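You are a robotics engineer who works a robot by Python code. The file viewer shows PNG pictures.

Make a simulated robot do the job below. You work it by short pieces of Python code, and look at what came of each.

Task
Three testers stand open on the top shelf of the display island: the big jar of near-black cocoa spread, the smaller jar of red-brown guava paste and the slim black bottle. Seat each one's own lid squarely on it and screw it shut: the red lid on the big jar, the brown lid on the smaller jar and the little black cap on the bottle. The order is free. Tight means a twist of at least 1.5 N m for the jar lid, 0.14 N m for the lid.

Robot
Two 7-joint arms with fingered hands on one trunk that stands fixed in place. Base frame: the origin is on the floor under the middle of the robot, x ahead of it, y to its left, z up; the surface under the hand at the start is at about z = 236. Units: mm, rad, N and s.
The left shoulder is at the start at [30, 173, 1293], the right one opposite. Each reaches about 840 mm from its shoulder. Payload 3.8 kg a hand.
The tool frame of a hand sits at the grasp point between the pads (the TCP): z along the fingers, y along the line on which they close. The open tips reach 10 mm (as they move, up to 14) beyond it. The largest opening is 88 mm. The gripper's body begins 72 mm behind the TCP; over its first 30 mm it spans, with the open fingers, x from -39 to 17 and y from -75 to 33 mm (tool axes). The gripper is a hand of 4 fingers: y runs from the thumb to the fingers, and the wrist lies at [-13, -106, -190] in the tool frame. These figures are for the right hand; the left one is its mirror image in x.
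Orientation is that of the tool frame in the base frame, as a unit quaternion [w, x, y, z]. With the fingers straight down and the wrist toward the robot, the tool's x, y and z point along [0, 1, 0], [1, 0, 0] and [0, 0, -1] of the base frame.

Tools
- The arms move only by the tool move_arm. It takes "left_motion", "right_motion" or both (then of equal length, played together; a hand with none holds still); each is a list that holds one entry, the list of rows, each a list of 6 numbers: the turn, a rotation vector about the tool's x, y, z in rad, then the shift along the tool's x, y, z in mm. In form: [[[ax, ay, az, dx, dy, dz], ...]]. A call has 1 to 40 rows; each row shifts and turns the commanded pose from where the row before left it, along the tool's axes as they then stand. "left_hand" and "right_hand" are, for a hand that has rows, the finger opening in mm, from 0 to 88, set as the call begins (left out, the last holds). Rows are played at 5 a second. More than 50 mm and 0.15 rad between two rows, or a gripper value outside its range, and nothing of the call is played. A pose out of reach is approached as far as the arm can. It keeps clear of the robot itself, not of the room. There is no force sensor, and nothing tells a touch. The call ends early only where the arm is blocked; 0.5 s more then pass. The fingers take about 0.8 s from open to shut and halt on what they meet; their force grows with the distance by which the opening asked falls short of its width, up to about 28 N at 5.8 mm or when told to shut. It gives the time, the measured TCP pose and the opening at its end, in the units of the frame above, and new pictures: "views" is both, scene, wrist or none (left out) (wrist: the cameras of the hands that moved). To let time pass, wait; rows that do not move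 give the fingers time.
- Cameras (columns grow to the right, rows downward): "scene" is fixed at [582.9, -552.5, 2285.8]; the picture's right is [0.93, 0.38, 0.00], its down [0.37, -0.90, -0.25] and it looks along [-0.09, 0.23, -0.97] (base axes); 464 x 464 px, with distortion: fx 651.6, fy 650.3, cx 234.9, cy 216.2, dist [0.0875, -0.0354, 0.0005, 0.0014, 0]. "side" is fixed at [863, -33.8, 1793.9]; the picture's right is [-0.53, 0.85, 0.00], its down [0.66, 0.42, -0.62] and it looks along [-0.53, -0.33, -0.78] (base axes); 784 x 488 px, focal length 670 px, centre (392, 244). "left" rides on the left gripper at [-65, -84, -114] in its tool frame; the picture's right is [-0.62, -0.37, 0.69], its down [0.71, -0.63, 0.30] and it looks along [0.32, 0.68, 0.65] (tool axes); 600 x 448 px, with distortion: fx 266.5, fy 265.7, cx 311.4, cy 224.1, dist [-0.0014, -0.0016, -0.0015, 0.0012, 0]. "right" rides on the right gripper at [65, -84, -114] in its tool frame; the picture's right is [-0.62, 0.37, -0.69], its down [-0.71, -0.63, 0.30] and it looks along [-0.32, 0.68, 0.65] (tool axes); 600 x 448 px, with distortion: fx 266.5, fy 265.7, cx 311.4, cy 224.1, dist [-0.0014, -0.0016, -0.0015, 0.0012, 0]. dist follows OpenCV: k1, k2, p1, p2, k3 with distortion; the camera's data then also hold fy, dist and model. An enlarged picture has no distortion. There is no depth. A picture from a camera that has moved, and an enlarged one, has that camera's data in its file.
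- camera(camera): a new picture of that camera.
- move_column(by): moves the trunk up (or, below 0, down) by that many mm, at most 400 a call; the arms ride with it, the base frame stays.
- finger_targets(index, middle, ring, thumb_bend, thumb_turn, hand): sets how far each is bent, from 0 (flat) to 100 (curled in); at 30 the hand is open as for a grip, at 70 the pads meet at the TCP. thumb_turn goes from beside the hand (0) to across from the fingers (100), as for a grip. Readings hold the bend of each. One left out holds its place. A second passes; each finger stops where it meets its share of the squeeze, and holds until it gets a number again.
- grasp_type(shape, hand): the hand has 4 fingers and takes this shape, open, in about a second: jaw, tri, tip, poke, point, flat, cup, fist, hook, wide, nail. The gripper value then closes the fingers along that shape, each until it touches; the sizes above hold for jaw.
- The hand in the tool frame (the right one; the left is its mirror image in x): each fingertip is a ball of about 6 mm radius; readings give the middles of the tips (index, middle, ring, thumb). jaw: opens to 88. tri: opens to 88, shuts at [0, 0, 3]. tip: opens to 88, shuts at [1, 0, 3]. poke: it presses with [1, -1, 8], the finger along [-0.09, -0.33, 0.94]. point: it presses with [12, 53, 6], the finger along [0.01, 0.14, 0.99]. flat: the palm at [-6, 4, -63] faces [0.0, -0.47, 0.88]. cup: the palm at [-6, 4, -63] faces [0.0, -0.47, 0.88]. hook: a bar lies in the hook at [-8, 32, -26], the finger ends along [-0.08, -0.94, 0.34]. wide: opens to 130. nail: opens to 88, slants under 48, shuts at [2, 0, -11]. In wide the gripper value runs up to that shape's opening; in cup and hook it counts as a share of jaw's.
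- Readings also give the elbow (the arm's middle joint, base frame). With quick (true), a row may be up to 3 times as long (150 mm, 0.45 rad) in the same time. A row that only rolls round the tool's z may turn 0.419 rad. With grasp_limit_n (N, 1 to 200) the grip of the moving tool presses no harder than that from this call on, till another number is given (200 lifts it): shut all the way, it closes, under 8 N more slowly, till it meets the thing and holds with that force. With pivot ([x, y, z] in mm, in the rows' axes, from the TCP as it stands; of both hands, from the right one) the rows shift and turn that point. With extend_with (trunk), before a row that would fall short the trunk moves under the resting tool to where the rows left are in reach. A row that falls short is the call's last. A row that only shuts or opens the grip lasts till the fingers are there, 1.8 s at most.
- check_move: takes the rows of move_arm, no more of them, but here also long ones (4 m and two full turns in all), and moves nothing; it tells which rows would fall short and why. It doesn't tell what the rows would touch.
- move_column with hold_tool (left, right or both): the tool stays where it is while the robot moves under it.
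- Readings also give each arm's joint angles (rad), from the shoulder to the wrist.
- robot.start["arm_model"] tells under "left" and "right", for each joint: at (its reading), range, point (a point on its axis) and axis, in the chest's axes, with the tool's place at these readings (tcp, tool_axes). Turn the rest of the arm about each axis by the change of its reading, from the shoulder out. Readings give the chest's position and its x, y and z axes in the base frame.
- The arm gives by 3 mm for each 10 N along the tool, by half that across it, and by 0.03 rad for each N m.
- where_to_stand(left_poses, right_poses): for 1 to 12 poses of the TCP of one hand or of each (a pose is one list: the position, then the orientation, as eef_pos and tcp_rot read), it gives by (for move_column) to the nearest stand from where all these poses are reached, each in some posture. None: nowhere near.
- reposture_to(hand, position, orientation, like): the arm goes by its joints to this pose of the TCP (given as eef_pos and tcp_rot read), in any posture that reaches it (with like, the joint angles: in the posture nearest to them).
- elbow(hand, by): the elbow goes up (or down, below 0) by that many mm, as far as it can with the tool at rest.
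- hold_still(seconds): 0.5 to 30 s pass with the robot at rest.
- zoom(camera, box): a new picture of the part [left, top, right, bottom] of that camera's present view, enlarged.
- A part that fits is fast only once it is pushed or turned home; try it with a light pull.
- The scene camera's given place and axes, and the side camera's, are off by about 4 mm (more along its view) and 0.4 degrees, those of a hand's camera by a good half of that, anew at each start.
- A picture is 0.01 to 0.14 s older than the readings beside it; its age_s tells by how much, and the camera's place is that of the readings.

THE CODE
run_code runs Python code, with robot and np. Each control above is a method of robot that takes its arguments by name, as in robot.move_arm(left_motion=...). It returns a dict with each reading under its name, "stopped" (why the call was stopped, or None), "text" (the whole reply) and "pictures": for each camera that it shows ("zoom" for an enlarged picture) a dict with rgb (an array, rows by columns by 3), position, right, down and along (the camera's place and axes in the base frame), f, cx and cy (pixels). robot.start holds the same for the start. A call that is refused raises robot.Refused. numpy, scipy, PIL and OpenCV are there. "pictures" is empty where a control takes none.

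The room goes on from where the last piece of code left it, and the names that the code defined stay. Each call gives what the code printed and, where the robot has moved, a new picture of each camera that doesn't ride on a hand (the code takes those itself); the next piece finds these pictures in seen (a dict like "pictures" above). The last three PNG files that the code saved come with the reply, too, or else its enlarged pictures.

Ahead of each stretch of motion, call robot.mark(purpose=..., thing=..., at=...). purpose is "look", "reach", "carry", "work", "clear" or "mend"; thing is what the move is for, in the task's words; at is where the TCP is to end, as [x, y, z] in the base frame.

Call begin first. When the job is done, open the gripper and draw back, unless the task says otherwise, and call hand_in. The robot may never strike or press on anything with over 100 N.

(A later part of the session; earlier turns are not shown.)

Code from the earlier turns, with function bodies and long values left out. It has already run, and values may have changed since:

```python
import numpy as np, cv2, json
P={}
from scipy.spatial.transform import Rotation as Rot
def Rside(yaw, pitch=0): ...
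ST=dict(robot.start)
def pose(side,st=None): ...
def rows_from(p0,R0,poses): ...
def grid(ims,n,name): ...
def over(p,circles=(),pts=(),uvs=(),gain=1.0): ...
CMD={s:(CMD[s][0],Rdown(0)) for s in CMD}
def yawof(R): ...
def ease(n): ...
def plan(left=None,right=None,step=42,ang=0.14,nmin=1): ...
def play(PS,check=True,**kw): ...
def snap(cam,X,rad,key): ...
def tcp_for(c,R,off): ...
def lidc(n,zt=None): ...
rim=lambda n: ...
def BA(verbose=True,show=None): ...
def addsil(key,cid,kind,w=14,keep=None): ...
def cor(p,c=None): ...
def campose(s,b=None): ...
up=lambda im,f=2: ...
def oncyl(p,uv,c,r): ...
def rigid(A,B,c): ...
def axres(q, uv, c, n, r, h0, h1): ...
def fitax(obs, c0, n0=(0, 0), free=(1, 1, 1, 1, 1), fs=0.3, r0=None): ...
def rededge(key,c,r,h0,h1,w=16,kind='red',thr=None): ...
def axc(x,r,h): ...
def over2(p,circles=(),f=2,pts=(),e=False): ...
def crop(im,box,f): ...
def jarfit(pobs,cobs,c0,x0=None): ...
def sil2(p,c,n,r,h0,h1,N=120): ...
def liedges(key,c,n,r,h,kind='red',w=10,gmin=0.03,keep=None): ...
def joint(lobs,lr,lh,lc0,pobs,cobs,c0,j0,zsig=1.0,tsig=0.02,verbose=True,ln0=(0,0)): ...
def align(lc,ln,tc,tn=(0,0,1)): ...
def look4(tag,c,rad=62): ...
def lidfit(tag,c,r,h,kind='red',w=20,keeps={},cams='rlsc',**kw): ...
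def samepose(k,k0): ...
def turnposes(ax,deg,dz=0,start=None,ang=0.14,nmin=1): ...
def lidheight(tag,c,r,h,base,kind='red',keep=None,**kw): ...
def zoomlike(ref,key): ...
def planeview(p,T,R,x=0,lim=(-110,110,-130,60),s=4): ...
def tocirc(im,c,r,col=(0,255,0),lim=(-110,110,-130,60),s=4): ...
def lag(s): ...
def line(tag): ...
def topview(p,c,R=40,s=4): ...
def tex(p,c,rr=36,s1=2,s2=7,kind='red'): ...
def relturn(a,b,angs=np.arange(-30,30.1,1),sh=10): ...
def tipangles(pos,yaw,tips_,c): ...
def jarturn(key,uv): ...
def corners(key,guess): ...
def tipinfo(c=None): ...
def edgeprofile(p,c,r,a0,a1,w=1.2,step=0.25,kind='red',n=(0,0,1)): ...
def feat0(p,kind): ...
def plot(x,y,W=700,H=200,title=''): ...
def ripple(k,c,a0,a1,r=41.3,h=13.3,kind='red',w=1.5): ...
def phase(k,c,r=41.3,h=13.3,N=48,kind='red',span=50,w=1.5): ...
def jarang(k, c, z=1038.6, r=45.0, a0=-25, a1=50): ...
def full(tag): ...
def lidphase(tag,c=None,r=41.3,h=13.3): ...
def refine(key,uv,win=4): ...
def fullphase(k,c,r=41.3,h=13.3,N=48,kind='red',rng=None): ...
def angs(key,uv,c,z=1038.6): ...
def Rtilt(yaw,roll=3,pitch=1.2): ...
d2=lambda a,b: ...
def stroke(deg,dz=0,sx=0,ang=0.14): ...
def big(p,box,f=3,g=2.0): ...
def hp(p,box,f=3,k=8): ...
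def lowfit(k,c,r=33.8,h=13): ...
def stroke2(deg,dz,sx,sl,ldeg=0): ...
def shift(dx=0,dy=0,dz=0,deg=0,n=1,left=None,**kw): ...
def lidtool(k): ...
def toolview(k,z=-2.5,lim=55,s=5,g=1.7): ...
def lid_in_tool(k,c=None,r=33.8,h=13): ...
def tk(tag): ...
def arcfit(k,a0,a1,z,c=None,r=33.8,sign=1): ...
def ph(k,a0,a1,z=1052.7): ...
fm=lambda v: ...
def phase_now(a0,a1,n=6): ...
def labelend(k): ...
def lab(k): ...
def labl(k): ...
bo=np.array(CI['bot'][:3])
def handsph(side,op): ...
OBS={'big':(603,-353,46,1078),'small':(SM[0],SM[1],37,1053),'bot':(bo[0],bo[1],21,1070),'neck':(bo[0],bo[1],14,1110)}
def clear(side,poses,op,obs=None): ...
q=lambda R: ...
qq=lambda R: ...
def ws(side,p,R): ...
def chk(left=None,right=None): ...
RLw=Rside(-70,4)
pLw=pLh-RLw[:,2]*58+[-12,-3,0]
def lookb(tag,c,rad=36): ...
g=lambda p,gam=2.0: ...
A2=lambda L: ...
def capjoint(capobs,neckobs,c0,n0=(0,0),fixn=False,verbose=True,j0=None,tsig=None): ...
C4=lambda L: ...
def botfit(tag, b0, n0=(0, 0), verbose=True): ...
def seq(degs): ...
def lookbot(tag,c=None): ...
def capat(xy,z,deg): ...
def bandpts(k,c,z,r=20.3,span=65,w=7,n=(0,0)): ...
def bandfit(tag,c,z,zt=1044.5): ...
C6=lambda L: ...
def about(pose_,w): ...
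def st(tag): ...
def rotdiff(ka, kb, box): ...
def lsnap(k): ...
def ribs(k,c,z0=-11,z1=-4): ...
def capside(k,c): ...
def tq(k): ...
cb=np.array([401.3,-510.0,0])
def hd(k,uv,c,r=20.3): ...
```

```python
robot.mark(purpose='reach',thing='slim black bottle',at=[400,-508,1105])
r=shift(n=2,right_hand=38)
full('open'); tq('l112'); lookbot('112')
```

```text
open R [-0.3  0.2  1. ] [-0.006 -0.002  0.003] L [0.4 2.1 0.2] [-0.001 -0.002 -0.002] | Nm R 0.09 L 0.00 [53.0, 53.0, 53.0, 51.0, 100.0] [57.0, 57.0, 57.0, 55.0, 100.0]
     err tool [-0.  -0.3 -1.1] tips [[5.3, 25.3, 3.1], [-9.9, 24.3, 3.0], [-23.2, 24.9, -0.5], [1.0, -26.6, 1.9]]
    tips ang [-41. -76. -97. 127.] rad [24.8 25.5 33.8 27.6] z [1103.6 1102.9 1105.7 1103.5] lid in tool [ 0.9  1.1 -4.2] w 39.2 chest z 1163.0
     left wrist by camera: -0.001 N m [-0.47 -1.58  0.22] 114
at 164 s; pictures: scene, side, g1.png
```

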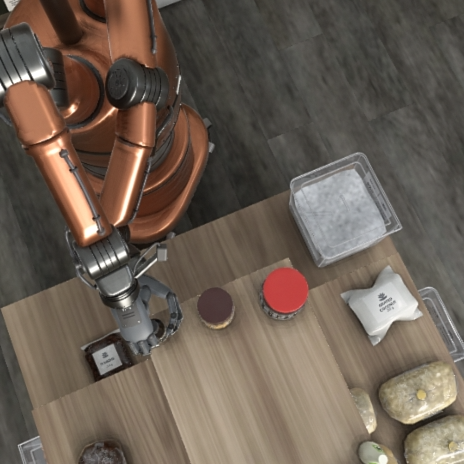

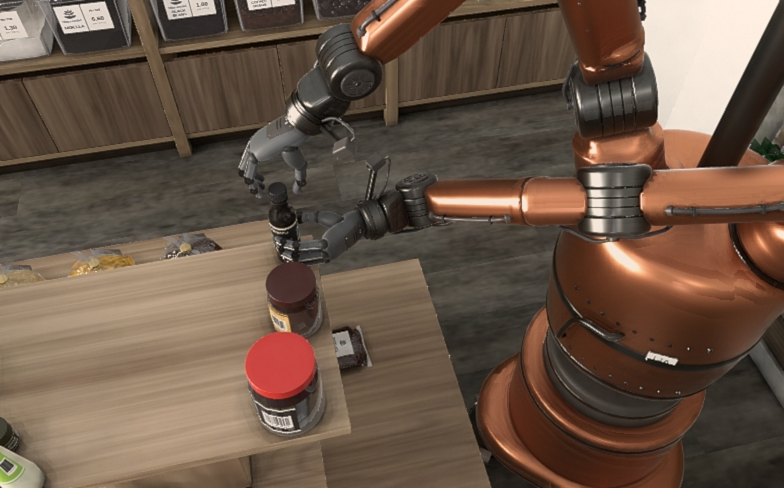

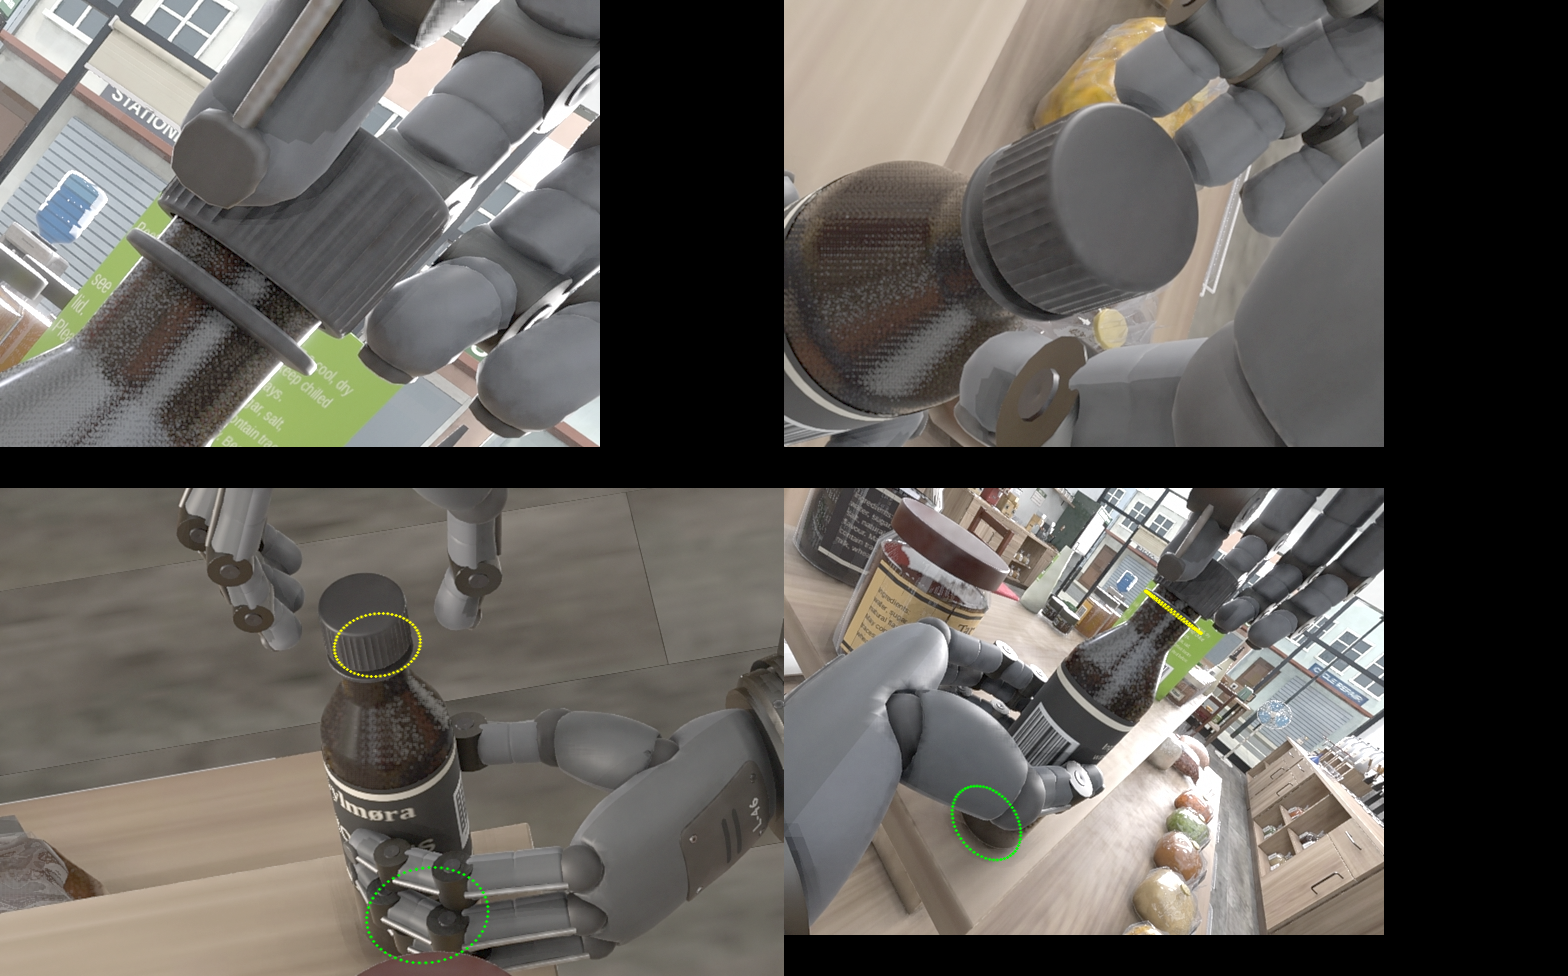

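```python
c0=np.array([401.5,-510.5,1110.0])
snap('side',c0-[0,0,8],24,'s112c')
for k in ('r112','s112c','l112'):
    try: print(k,capside(k,c0))
    except Exception as e: print(k,e)
cs=[(c0,12.6),(c0-[0,0,14.6],12.6)]
grid([over(P['r112'],cs,gain=1.8),over(P['s112c'],cs,gain=1.8),over(P['l112'],cs,gain=1.8)],2,'g1.png')
```

```text
r112 (array([ 402.5 , -510.14, 1110.  ]), [('r112', 0.11, 0.03)])
s112c (array([ 403.2 , -509.55, 1110.  ]), [('s112c', 0.09, -0.01)])
l112 (array([ 399.59, -508.16, 1110.  ]), [('l112', 0.19, -0.04)])
at 164 s; pictures: g1.png
```

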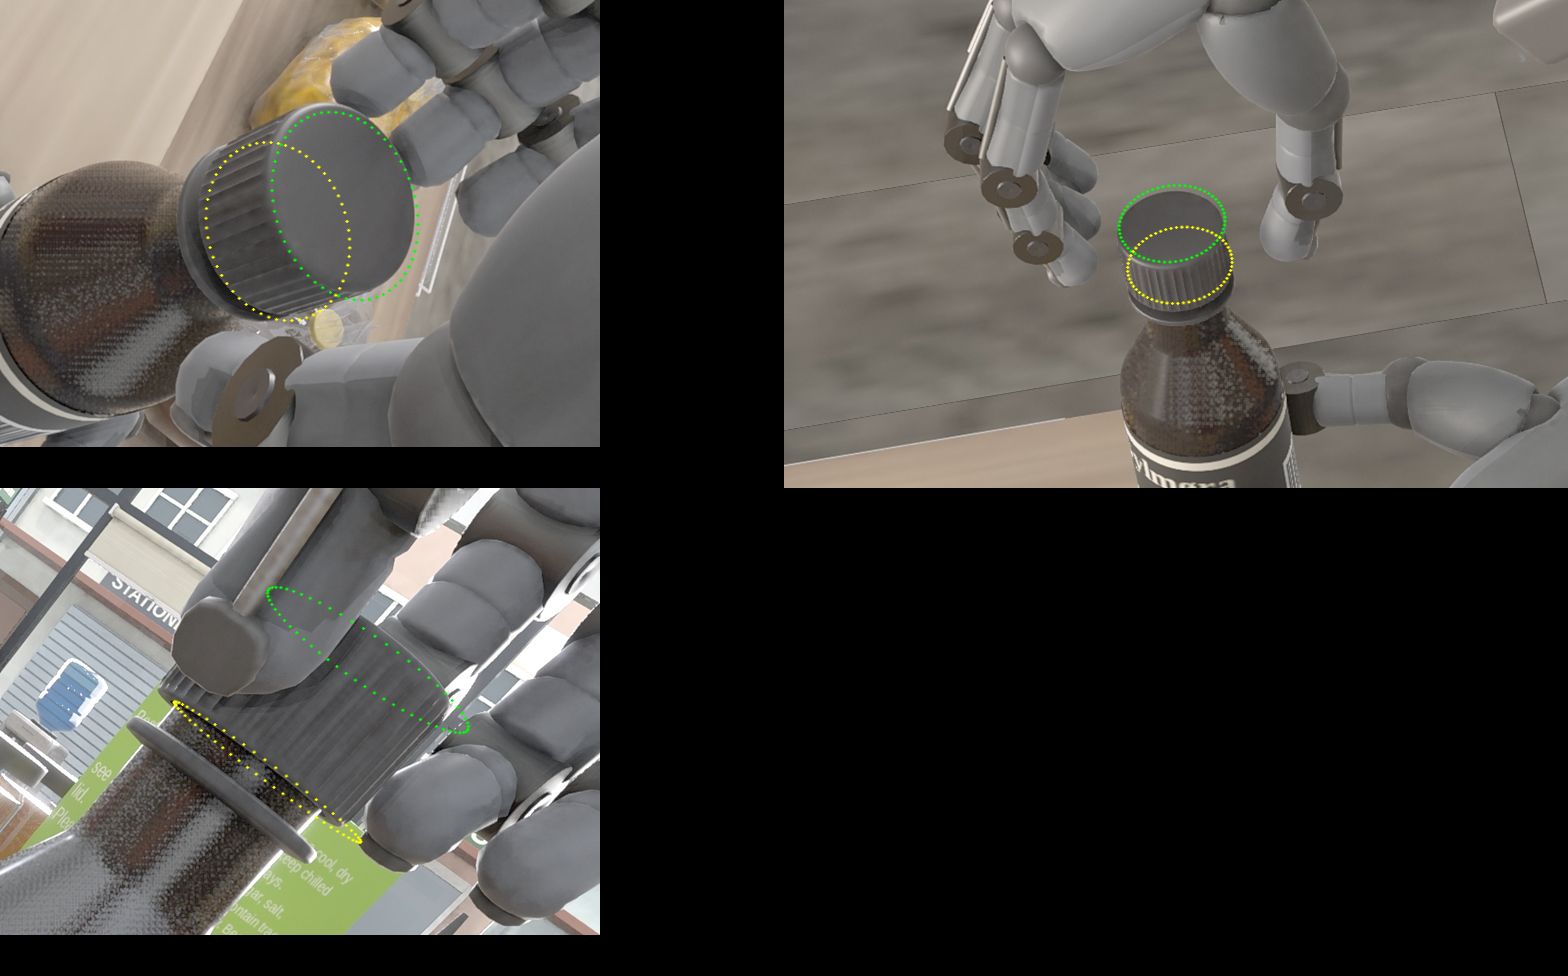

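```python
AX=np.array([402.6,-510.0,1110.0]);AXB=AX.copy()
tipinfo()
b1,_=bandfit('112',AX,1044.5)
b2,o2=bandfit('112b',AX,992.1)
T,R=pose('right');print(T,yawof(R),R.T@(AX-T));print(CMD['right'][0],yawof(CMD['right'][1]))
print(pLw,RLw)
grid([over(P['sB112'],[(b1,20.3)],gain=1.5),over(P['lB112'],[(b1,20.3)],gain=1.5),over(P['sB112b'],[(b2,20.3)],gain=1.5),over(P['lB112b'],[(b2,20.3),(np.r_[b2[:2],959],20)],gain=1.5)],2,'g1.png')
```

```text
tips ang [ -41.  -79. -100.  128.] rad [22.6 23.8 32.6 29.8] z [1103.6 1102.9 1105.7 1103.5] lid in tool [ 1.4  3.3 -4. ] w 39.2 chest z 1163.0
band [ 403.8  -508.85 1046.48] [('sB112', 0.01, 0.01), ('lB112', 0.01, 0.01)] [27, 27]
band [ 405.26 -513.47  994.35] [('sB112b', 1.03, 0.01), ('lB112b', 0.66, 0.01)] [6, 4]
[ 399.7 -508.2 1105.9] -51.853709396091965 [ 1.3706201   3.28631256 -3.97259994]
[ 399.97429243 -508.41382576 1104.85762006] -52.04187147859635
[ 383.57590203 -458.38020685 1023.76684958] [[-0.02385812  0.93969262  0.341187  ]
 [ 0.06554964  0.34202014 -0.93740358]
 [-0.99756405  0.         -0.06975647]]
at 164 s; pictures: g1.png
```

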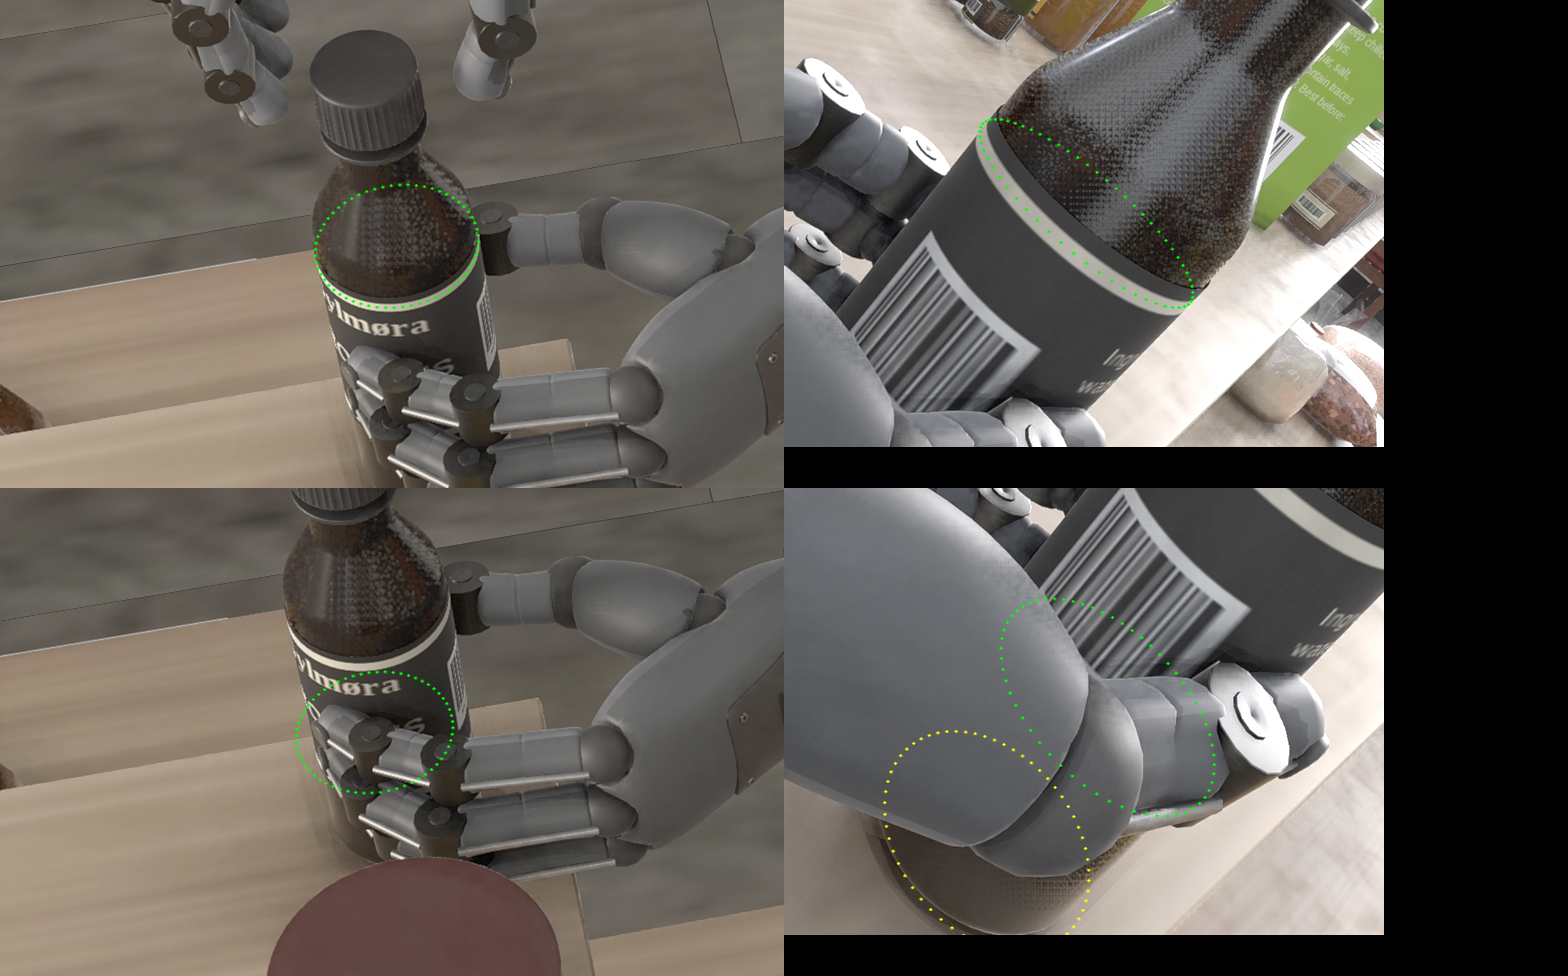

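```python
robot.mark(purpose='reach',thing='slim black bottle',at=[404,-509,1105])
r=shift(dx=2.5,dy=3.2,dz=-0.3,n=1)
tipinfo()
r=shift(n=2,right_hand=0,grasp_limit_n=12)
full('grip'); tq('l113'); lookbot('113')
print(capside('r113',AX))
```

```text
tips ang [-39. -70. -91. 126.] rad [28.6 28.2 35.2 22.3] z [1102.7 1102.  1104.8 1102.4] lid in tool [-0.8 -2.4 -5.1] w 39.2 chest z 1163.0
grip R [ 0.8 -1.8  0.5] [-0.004 -0.006  0.003] L [0.6 2.1 0.2] [-0.001 -0.002 -0.002] | Nm R 0.09 L 0.00 [62.0, 64.0, 68.0, 59.0, 100.0] [57.0, 57.0, 57.0, 55.0, 100.0]
     err tool [-0.5  1.9 -0.5] tips [[5.9, 15.5, 2.4], [-9.5, 12.3, 3.1], [-23.0, 8.5, 0.0], [0.5, -19.0, 3.1]]
    tips ang [ -31.  -82. -116.  123.] rad [19.1 16.9 24.5 16.8] z [1103.3 1101.7 1104.  1101.6] lid in tool [-0.6 -2.1 -5. ] w 19.0 chest z 1163.0
     left wrist by camera: -0.005 N m [-0.24 -1.86  0.34] 113
(array([ 402.58, -508.83, 1110.  ]), [('r113', 0.2, -0.03)])
at 166 s; pictures: scene, side, g1.png
```

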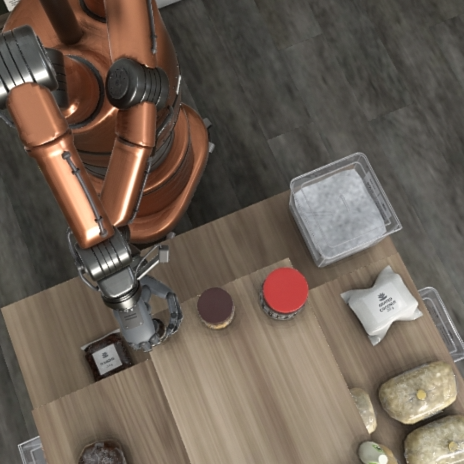

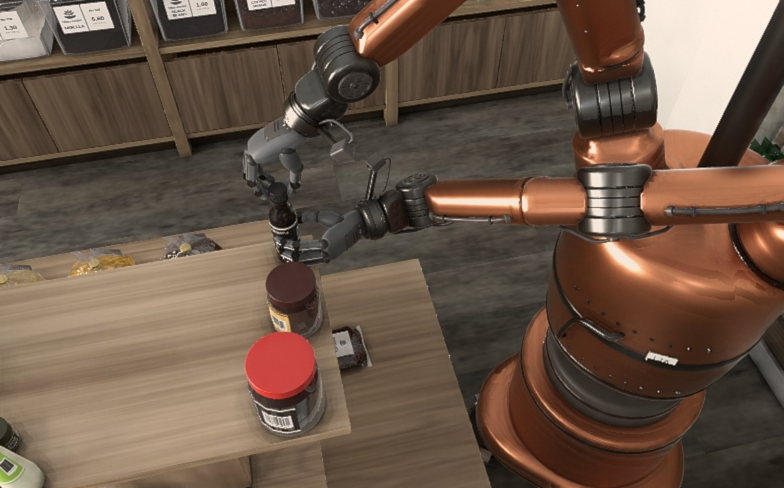

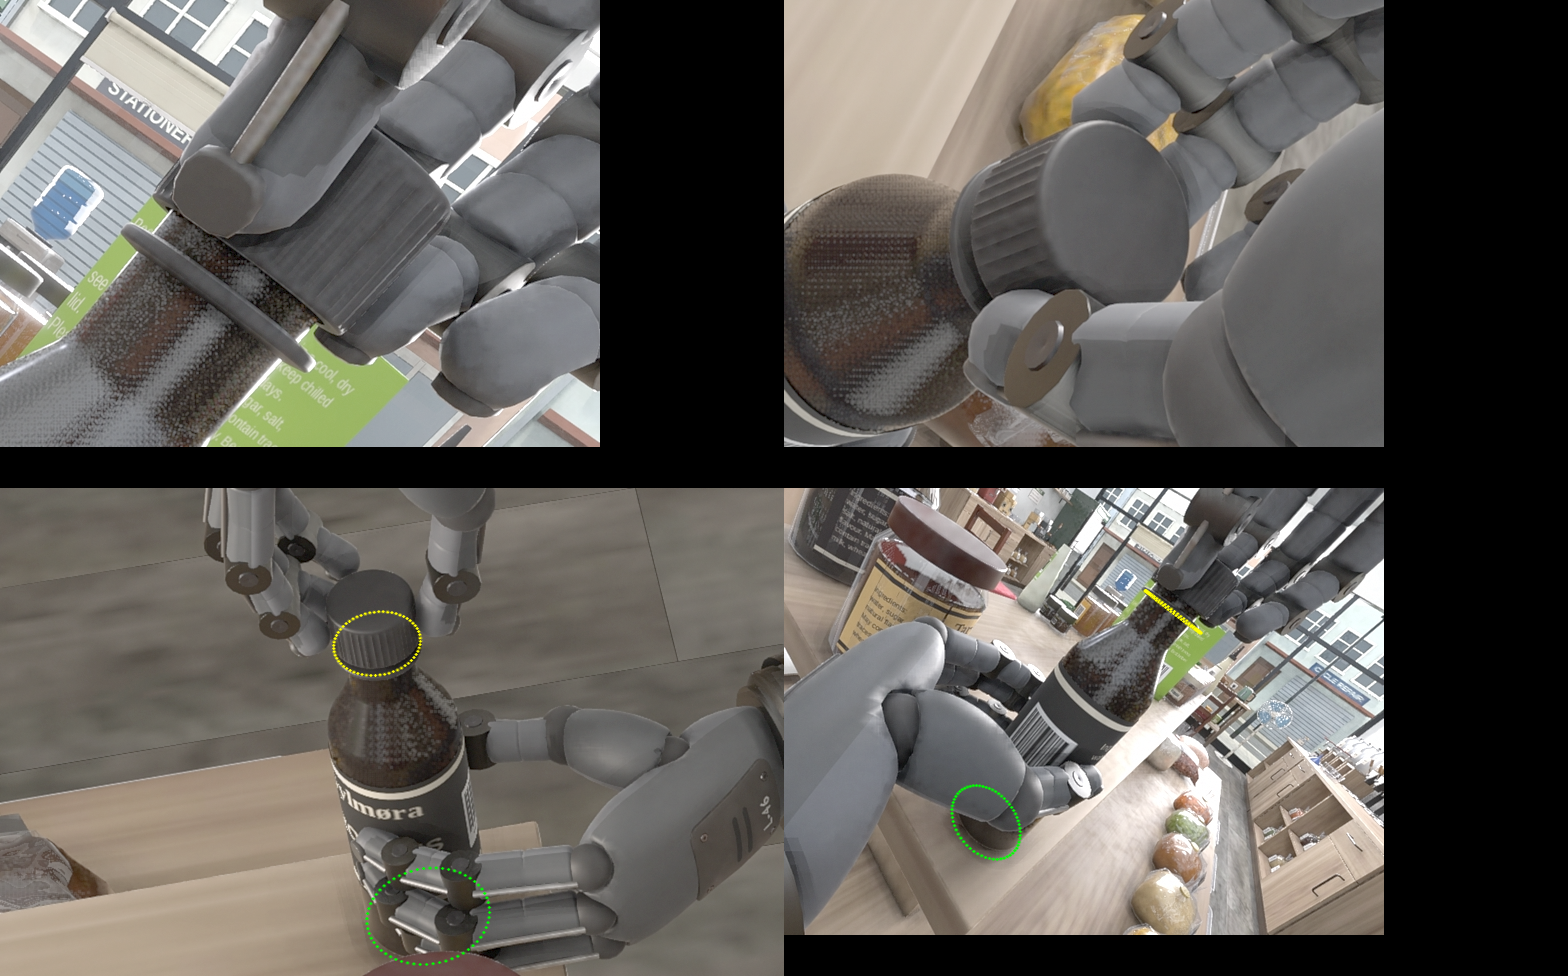

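```python
pL2=np.array([345.,-365.,1050.]); RL2=Rside(-62,6)
PSl=plan(left=[(pLw,RLw),(pL2,RL2)],step=34)
print(len(PSl['left']))
obs={k:OBS[k] for k in ('big','small')}
print(clear('left',[CMD['left']]+PSl['left'],70,obs))
print(robot.check_move(left_motion=[rows_from(*CMD['left'],PSl['left'])])['text'])
def carry(dxy,deg,lift,n,dzend=0,start=None,ax=None):
    p,R=start or CMD['right'];ax=np.array([*(AX if ax is None else ax)[:2],p[2]]);out=[]
    t=np.arange(1,n+1)/n; u=np.clip((t*n-1.2)/(n-2.4),0,1); s=u*u*(3-2*u)
    z=lift*np.minimum(1,np.minimum(t*n/2.0,(1-t)*n/3.0))+dzend*t
    for si,zi in zip(s,z):
        D=Rot.from_rotvec([0,0,np.radians(deg)*si]).as_matrix(); out.append((ax+D@(p-ax)+np.r_[np.array(dxy)*si,zi],D@R))
    return out
AX=np.array([402.6,-509.3,1110.0])
PSr=carry(bo[:2]-AX[:2],-42,6,12,dzend=1.5)
for p,R in PSr: print(p.round(1),round(yawof(R),1))
print(robot.check_move(right_motion=[rows_from(*CMD['right'],PSr)])['text'])
print(clear('right',PSr,24,obs))
```

```text
7
[{'big': 140, 'small': 15}, {'big': 138, 'small': 14}, {'big': 137, 'small': 17}, {'big': 138, 'small': 26}, {'big': 146, 'small': 39}, {'big': 155, 'small': 61}, {'big': 162, 'small': 79}, {'big': 166, 'small': 88}]
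every row is in reach
left fingertips at the last pose, as now bent (base frame): [[364.0, -357.0, 1054.0], [364.0, -357.0, 1041.0], [361.0, -352.0, 1027.0], [324.0, -377.0, 1050.0]]
[ 403.9 -509.4 1107.7] -52.0
[ 405.3 -510.2 1110.8] -52.9
[ 410.5 -513.1 1110.9] -55.9
[ 418.6 -517.7 1111.1] -60.7
[ 428.6 -523.3 1111.2] -66.6
[ 439.6 -529.6 1111.3] -73.0
[ 450.6 -535.7 1111.4] -79.5
[ 460.6 -541.4 1111.6] -85.4
[ 468.6 -545.9 1111.7] -90.2
[ 473.8 -548.8 1109.8] -93.2
[ 475.2 -549.6 1107.9] -94.0
[ 475.2 -549.6 1106.1] -94.0
every row is in reach
right fingertips at the last pose, as now bent (base frame): [[480.0, -566.0, 1104.0], [466.0, -562.0, 1103.0], [452.0, -557.0, 1106.0], [477.0, -532.0, 1103.0]]
[{'big': 196, 'small': 89}, {'big': 196, 'small': 90}, {'big': 194, 'small': 88}, {'big': 184, 'small': 84}, {'big': 172, 'small': 80}, {'big': 163, 'small': 78}, {'big': 156, 'small': 77}, {'big': 152, 'small': 78}, {'big': 151, 'small': 79}, {'big': 149, 'small': 80}, {'big': 147, 'small': 79}, {'big': 146, 'small': 78}]
at 166 s; pictures: scene, side
```

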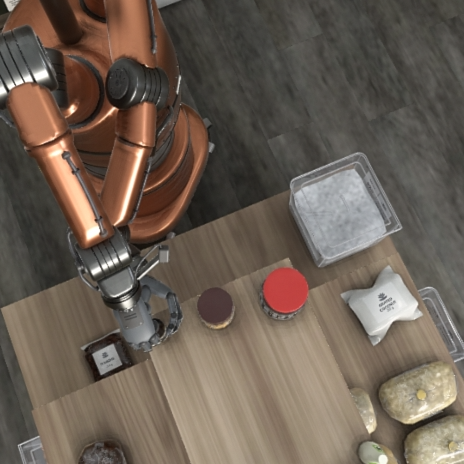

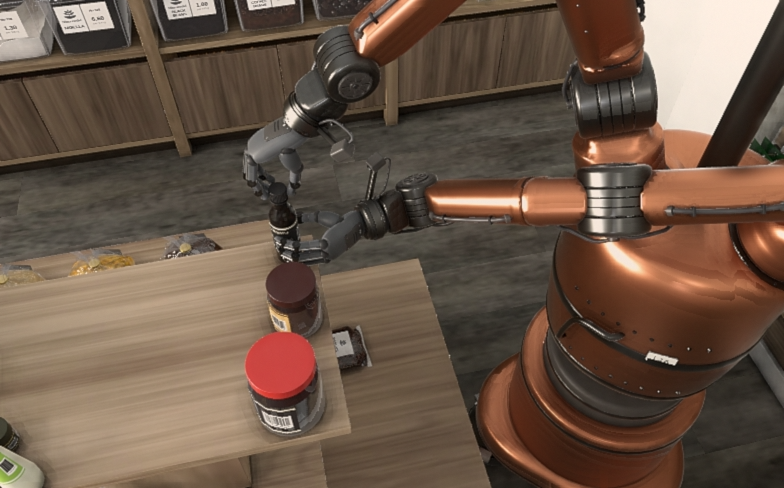

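```python
robot.mark(purpose='clear',thing='slim black bottle',at=pL2.tolist())
PSl=plan(left=[(pLw,RLw),(pL2,RL2)],step=30)
PSl['left']=[CMD['left']]+PSl['left']
r=play(PSl,left_hand=66)
full('free'); lookbot('114'); print(capside('r114',AX)); b1,_=bandfit('114',AX,1044.5); b2,_=bandfit('114b',AX,992.1)
print(robot.check_move(right_motion=[rows_from(*CMD['right'],PSr)])['text'])
```

```text
free R [ 0.7 -1.8  0.4] [-0.003 -0.003  0.003] L [0.8 1.9 0.9] [-0.002  0.004 -0.004] | Nm R 0.09 L 0.09 [62.0, 65.0, 69.0, 59.0, 100.0] [40.0, 40.0, 40.0, 42.0, 99.0]
     err tool [-0.5  1.9 -0.4] tips [[5.1, 14.1, 3.8], [-9.5, 12.3, 3.1], [-23.8, 6.4, -0.3], [-0.2, -18.1, 2.3]]
    tips ang [ -33.  -82. -120.  127.] rad [17.8 17.5 25.1 15.3] z [1101.7 1101.6 1104.2 1102.4] lid in tool [-0.1 -2.6 -5.1] w 17.5 chest z 1163.0
(array([ 402.74, -509.57, 1110.  ]), [('r114', 0.17, 0.03)])
band [ 403.11 -509.8  1044.93] [('sB114', 0.02, -0.02), ('lB114', 0.24, -0.01)] [27, 27]
band [ 402.87 -509.53  992.33] [('sB114b', 0.03, -0.03), ('lB114b', 0.23, 0.11)] [27, 27]
every row is in reach
right fingertips at the last pose, as now bent (base frame): [[480.0, -565.0, 1103.0], [466.0, -562.0, 1103.0], [452.0, -556.0, 1106.0], [477.0, -533.0, 1104.0]]
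at 169 s; pictures: scene, side, g1.png
```

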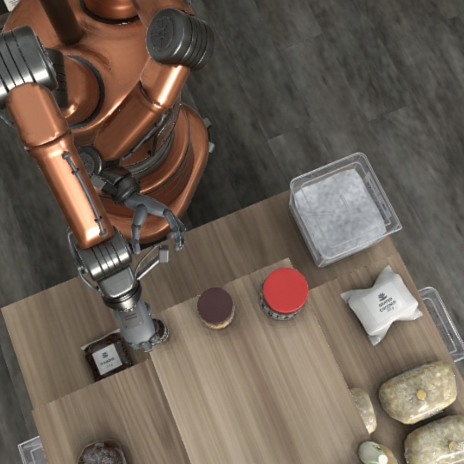

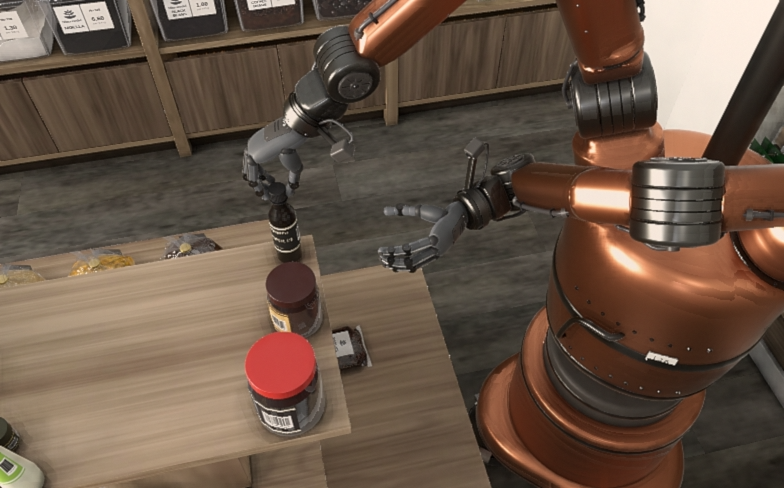

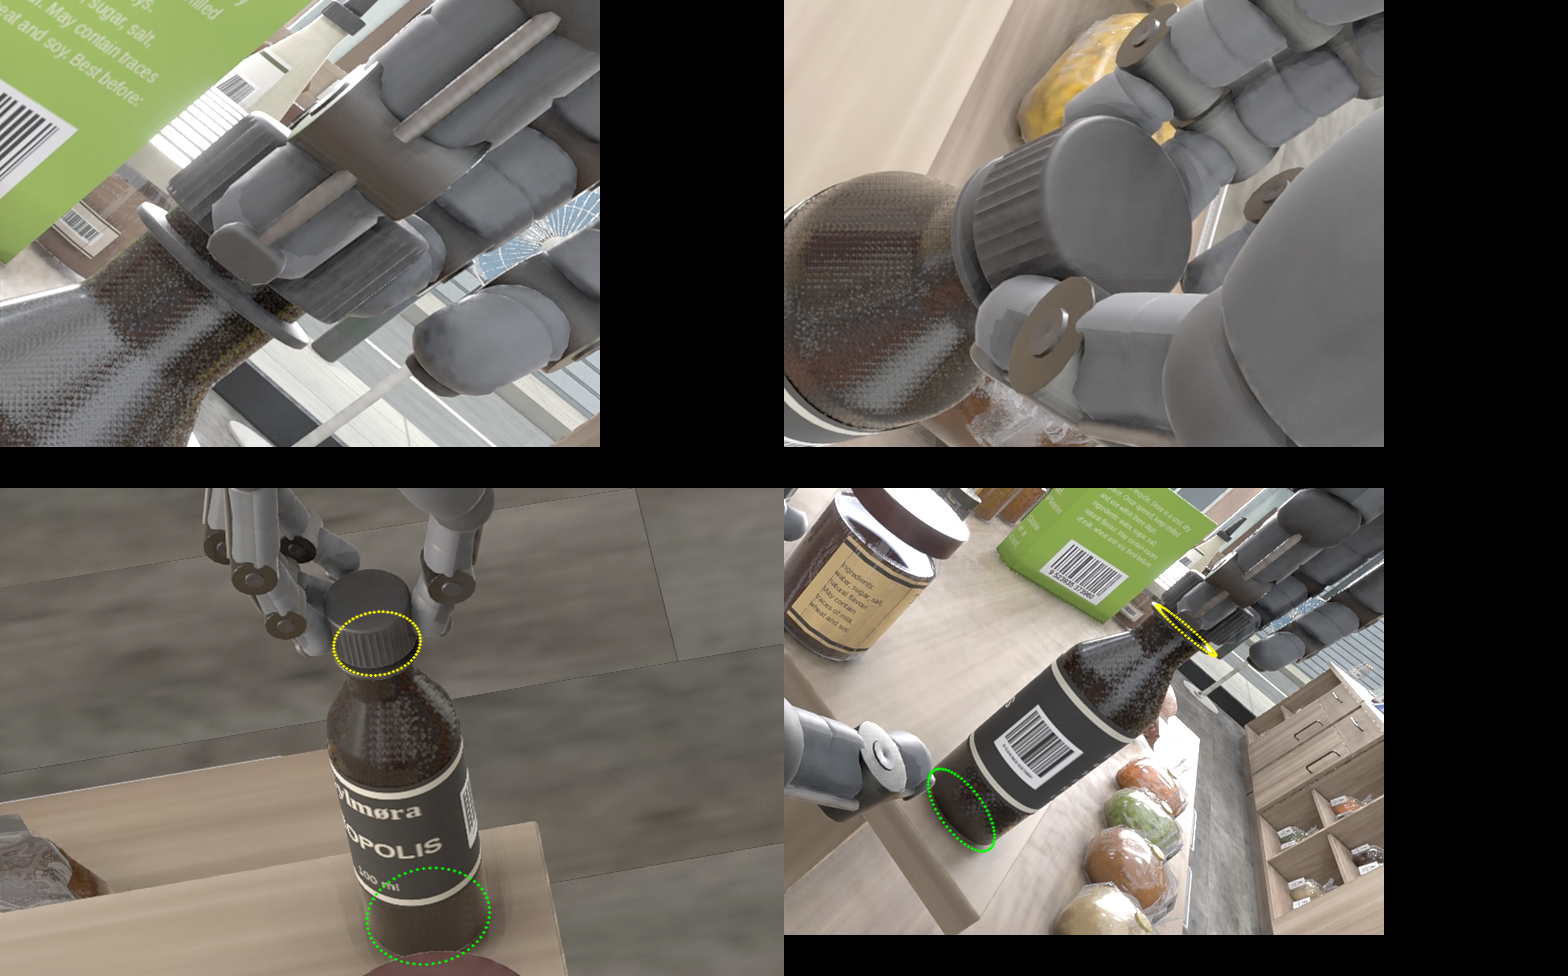

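```python
AX=np.array([402.9,-509.6,1110.0])
PSr=carry(bo[:2]-AX[:2],-42,6,12,dzend=0.3)
robot.mark(purpose='carry',thing='slim black bottle',at=PSr[-1][0].round(1).tolist())
r=play({'right':PSr})
AX=np.r_[bo[:2],1110.0];AXB=AX.copy()
full('set'); lookbot('115'); print(capside('r115',AX)); b1,_=bandfit('115',AX,1044.5); b2,_=bandfit('115b',AX,992.1)
```

```text
set R [ 0.5 -1.4  0.4] [-0.    -0.002  0.006] L [1.2 1.7 0.8] [-0.002  0.004 -0.004] | Nm R 0.19 L 0.09 [62.0, 64.0, 69.0, 60.0, 100.0] [40.0, 40.0, 40.0, 42.0, 99.0]
     err tool [ 0.6  1.4 -0.4] tips [[5.1, 14.1, 3.8], [-8.2, 12.1, 4.4], [-23.8, 6.4, -0.3], [0.1, -16.2, 1.6]]
    tips ang [ -71. -119. -163.   80.] rad [17.4 15.4 23.8 14.4] z [1102.  1100.6 1104.4 1103.5] lid in tool [-1.2 -1.8 -4.8] w 15.8 chest z 1163.2
(array([ 474.51, -549.61, 1110.  ]), [('r115', 0.1, 0.0)])
band [ 476.68 -549.14 1045.22] [('sB115', 0.03, -0.01), ('lB115', 0.01, -0.01)] [27, 27]
band [ 476.62 -547.81  992.52] [('sB115b', 0.02, -0.01), ('lB115b', 0.01, -0.01)] [27, 27]
at 172 s; pictures: scene, side, g1.png
```

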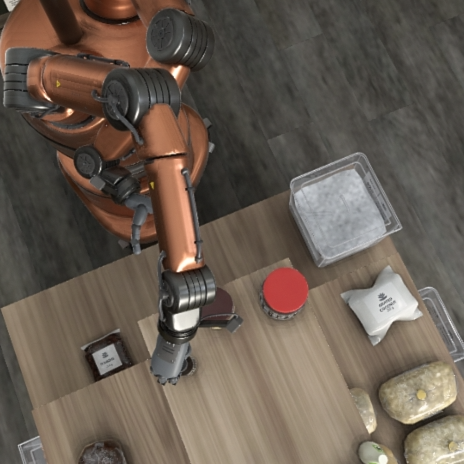

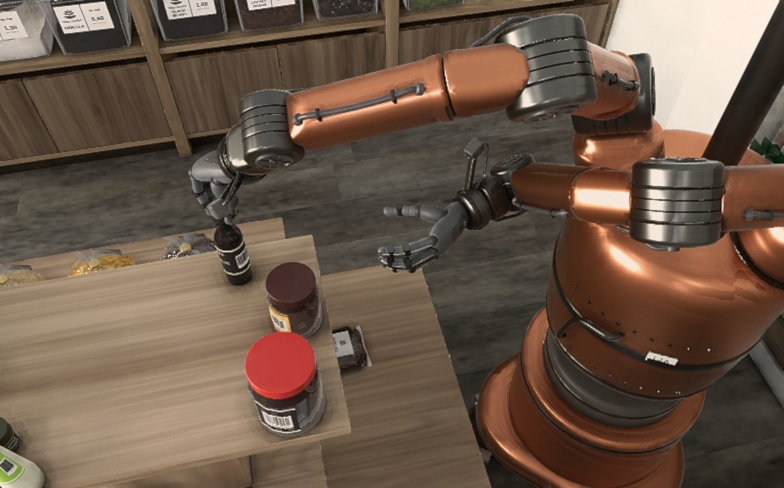

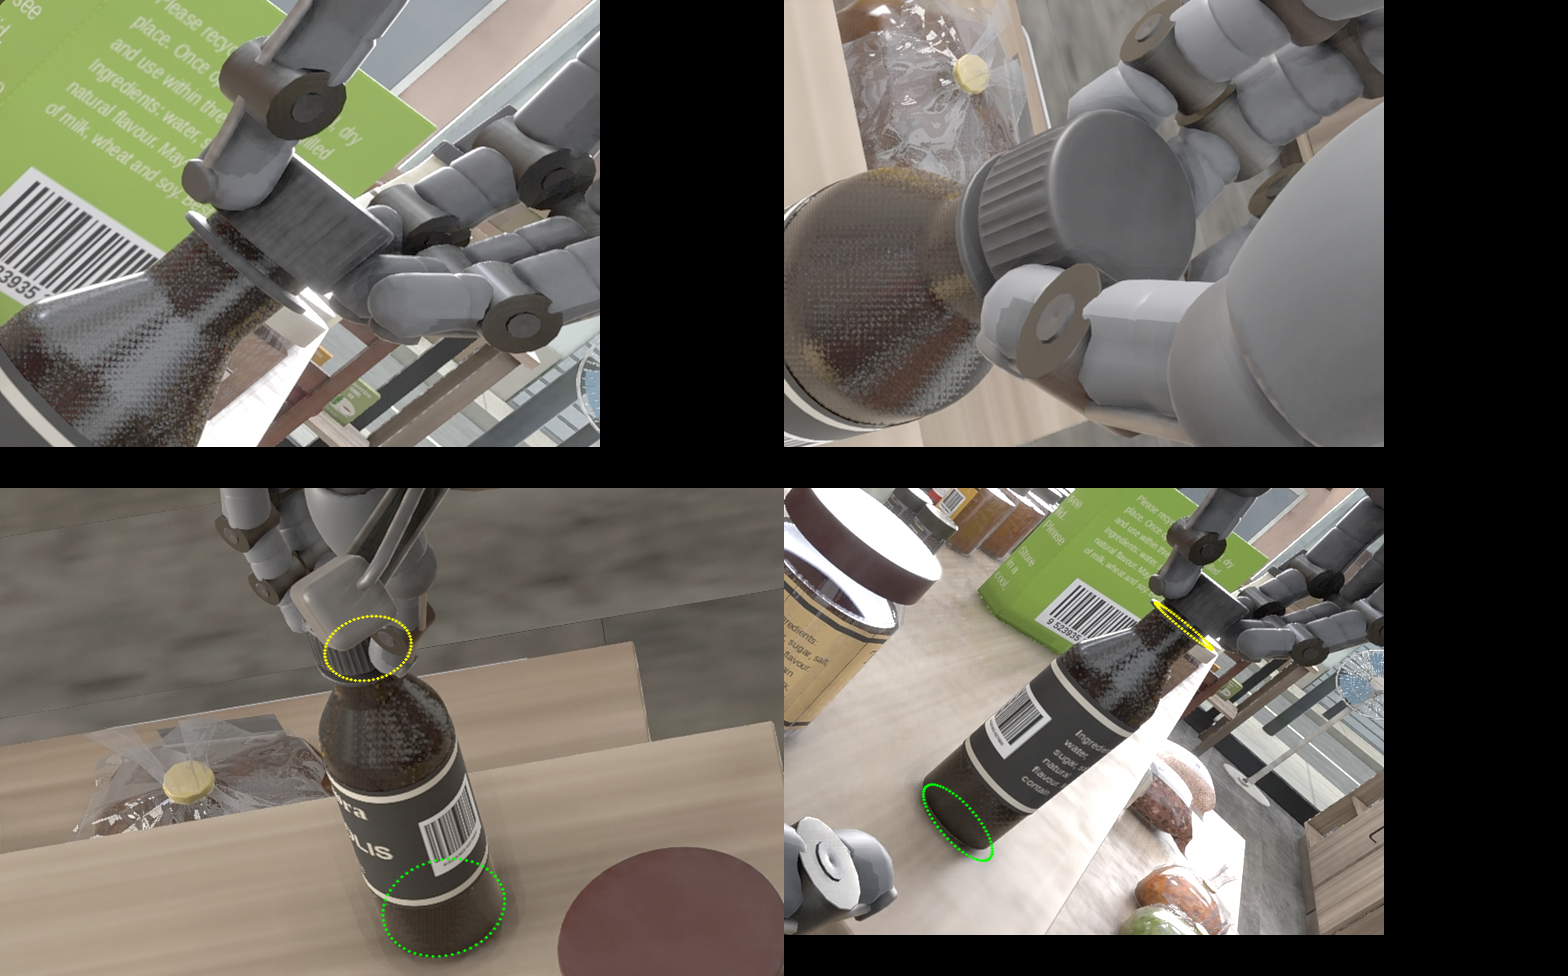

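```python
p,R=CMD['right']
p1=p+[0.3,2.6,-0.7]
pE=np.array([415.,-470.,1205.]); RE=Rtilt(-80,3,0.8)
print(chk(right=[(p1,R),(p1+[0,0,35],R),(pE,RE)]))
robot.mark(purpose='carry',thing='slim black bottle',at=p1.round(1).tolist())
r=play({'right':[(p1,R)]})
b1,_=bandfit('116',AX+[2,1,0],1044.5); b2,_=bandfit('116b',AX+[2,1,0],992.1)
tilt=np.degrees(np.linalg.norm((b1-b2)[:2])/52.4);print('tilt',tilt)
if tilt<2.5 and b2[2]<993.5:
    robot.mark(purpose='clear',thing='slim black bottle',at=pE.tolist())
    PS=plan(right=[(p1+[0,0,32],R),(pE,RE)],step=32)
    PS['right']=[CMD['right']]*2+PS['right']
    print([c for c in clear('right',PS['right'],52)])
    r=play(PS,right_hand=52)
    print(pose('right')[0],ST['right_grip_width'])
```

```text
every row is in reach
right fingertips at the last pose, as now bent (base frame): [[423.0, -484.0, 1202.0], [409.0, -485.0, 1201.0], [394.0, -482.0, 1204.0], [412.0, -455.0, 1203.0]]
band [ 476.58 -547.53 1044.89] [('sB116', 0.03, -0.03), ('lB116', 0.14, -0.02)] [27, 27]
band [ 476.23 -547.38  992.19] [('sB116b', 0.04, -0.04), ('lB116b', 0.21, -0.0)] [27, 27]
tilt 0.4163660846328192
[{'big': 143, 'small': 63, 'bot': 25, 'neck': 8}, {'big': 143, 'small': 63, 'bot': 25, 'neck': 8}, {'big': 151, 'small': 70, 'bot': 34, 'neck': 8}, {'big': 158, 'small': 83, 'bot': 51, 'neck': 17}, {'big': 164, 'small': 99, 'bot': 70, 'neck': 33}, {'big': 171, 'small': 112, 'bot': 88, 'neck': 49}, {'big': 179, 'small': 125, 'bot': 104, 'neck': 64}, {'big': 188, 'small': 136, 'bot': 118, 'neck': 79}, {'big': 195, 'small': 144, 'bot': 128, 'neck': 92}, {'big': 199, 'small': 148, 'bot': 133, 'neck': 100}]
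[ 414.1 -471.8 1206.6] 51.9
at 176 s; pictures: scene, side, 1495_zoom.png, 1497_zoom.png, 1499_zoom.png
```

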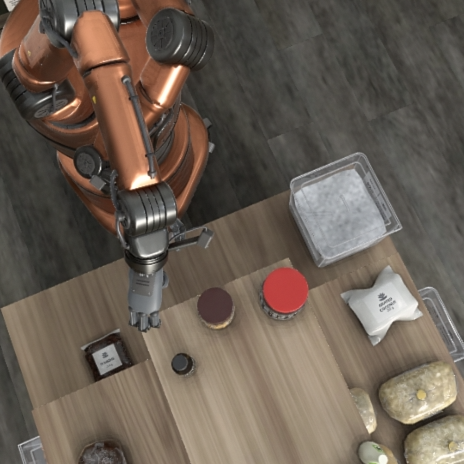

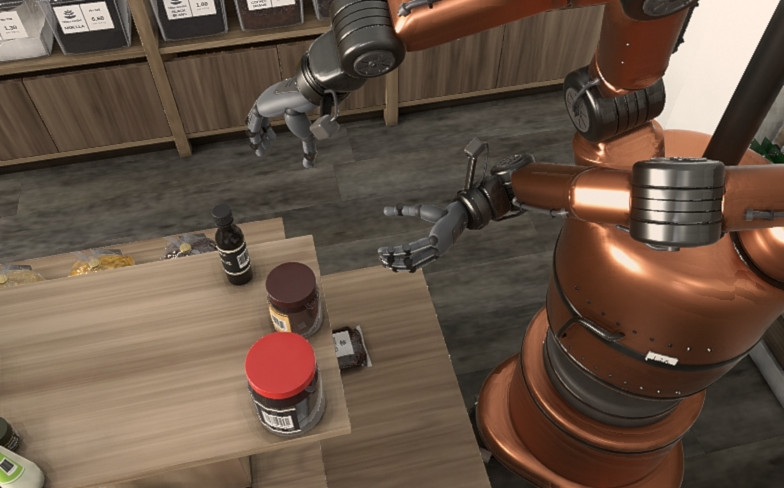

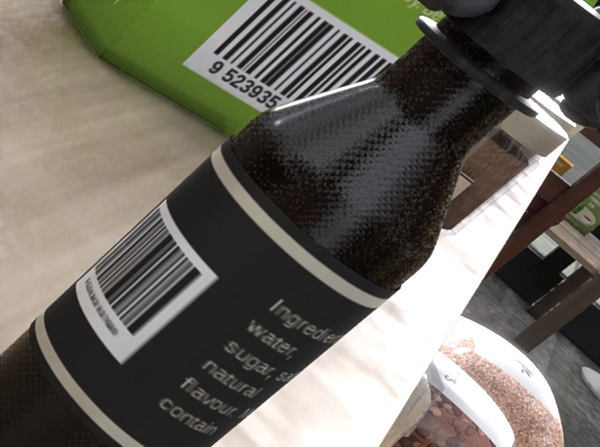

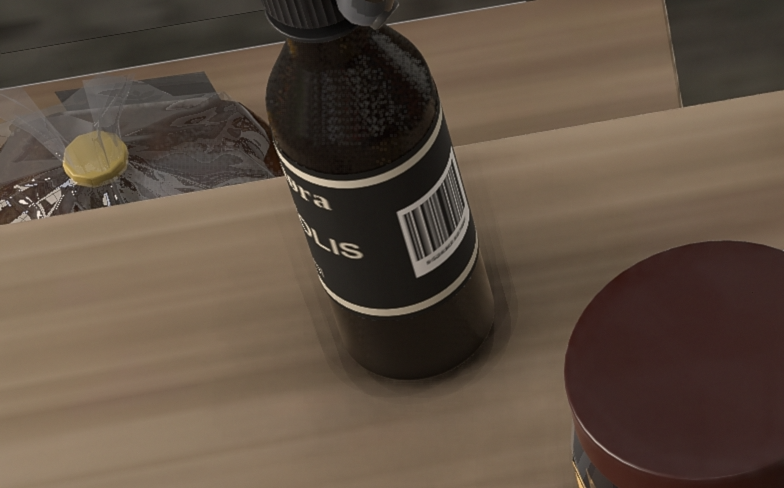

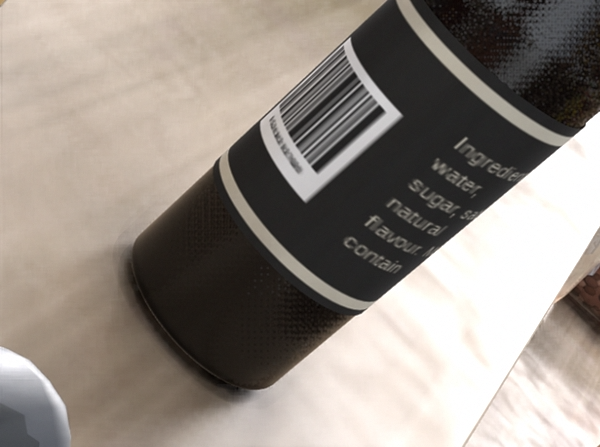

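```python
snap('side',[476,-547.5,1045],62,'fb'); snap('side',[490.5,-426,1010],62,'fs'); snap('side',[603,-353,1020],75,'fB'); snap('left',[476,-547.5,1100],22,'fl')
snap('left',[490.5,-426,1030],55,'fl2'); snap('left',[603,-353,1050],65,'fl3')
b1,_=bandfit('117',np.array([476.4,-547.5,0]),1044.5); b2,_=bandfit('117b',np.array([476.4,-547.5,0]),992.1)
grid([g(P['fb'],1.5),g(P['fs'],1.5),g(P['fB'],1.5),g(P['fl'],1.8)],2,'g1.png')
s0=robot.start['pictures']; a=robot.camera(camera='side')['pictures']['side']; b=robot.camera(camera='scene')['pictures']['scene']
grid([s0['side']['rgb'],a['rgb'],s0['scene']['rgb'],b['rgb']],2,'g2.png')
grid([g(P[k],1.4) for k in ('fl2','fl3') if k in P],2,'g3.png')
```

```text
band [ 475.84 -547.72 1044.68] [('sB117', 0.03, -0.03), ('lB117', 0.23, 0.02)] [27, 27]
band [ 475.88 -547.47  992.03] [('sB117b', 0.04, -0.04), ('lB117b', 0.24, 0.02)] [27, 27]
at 176 s; pictures: g1.png, g2.png, g3.png
```

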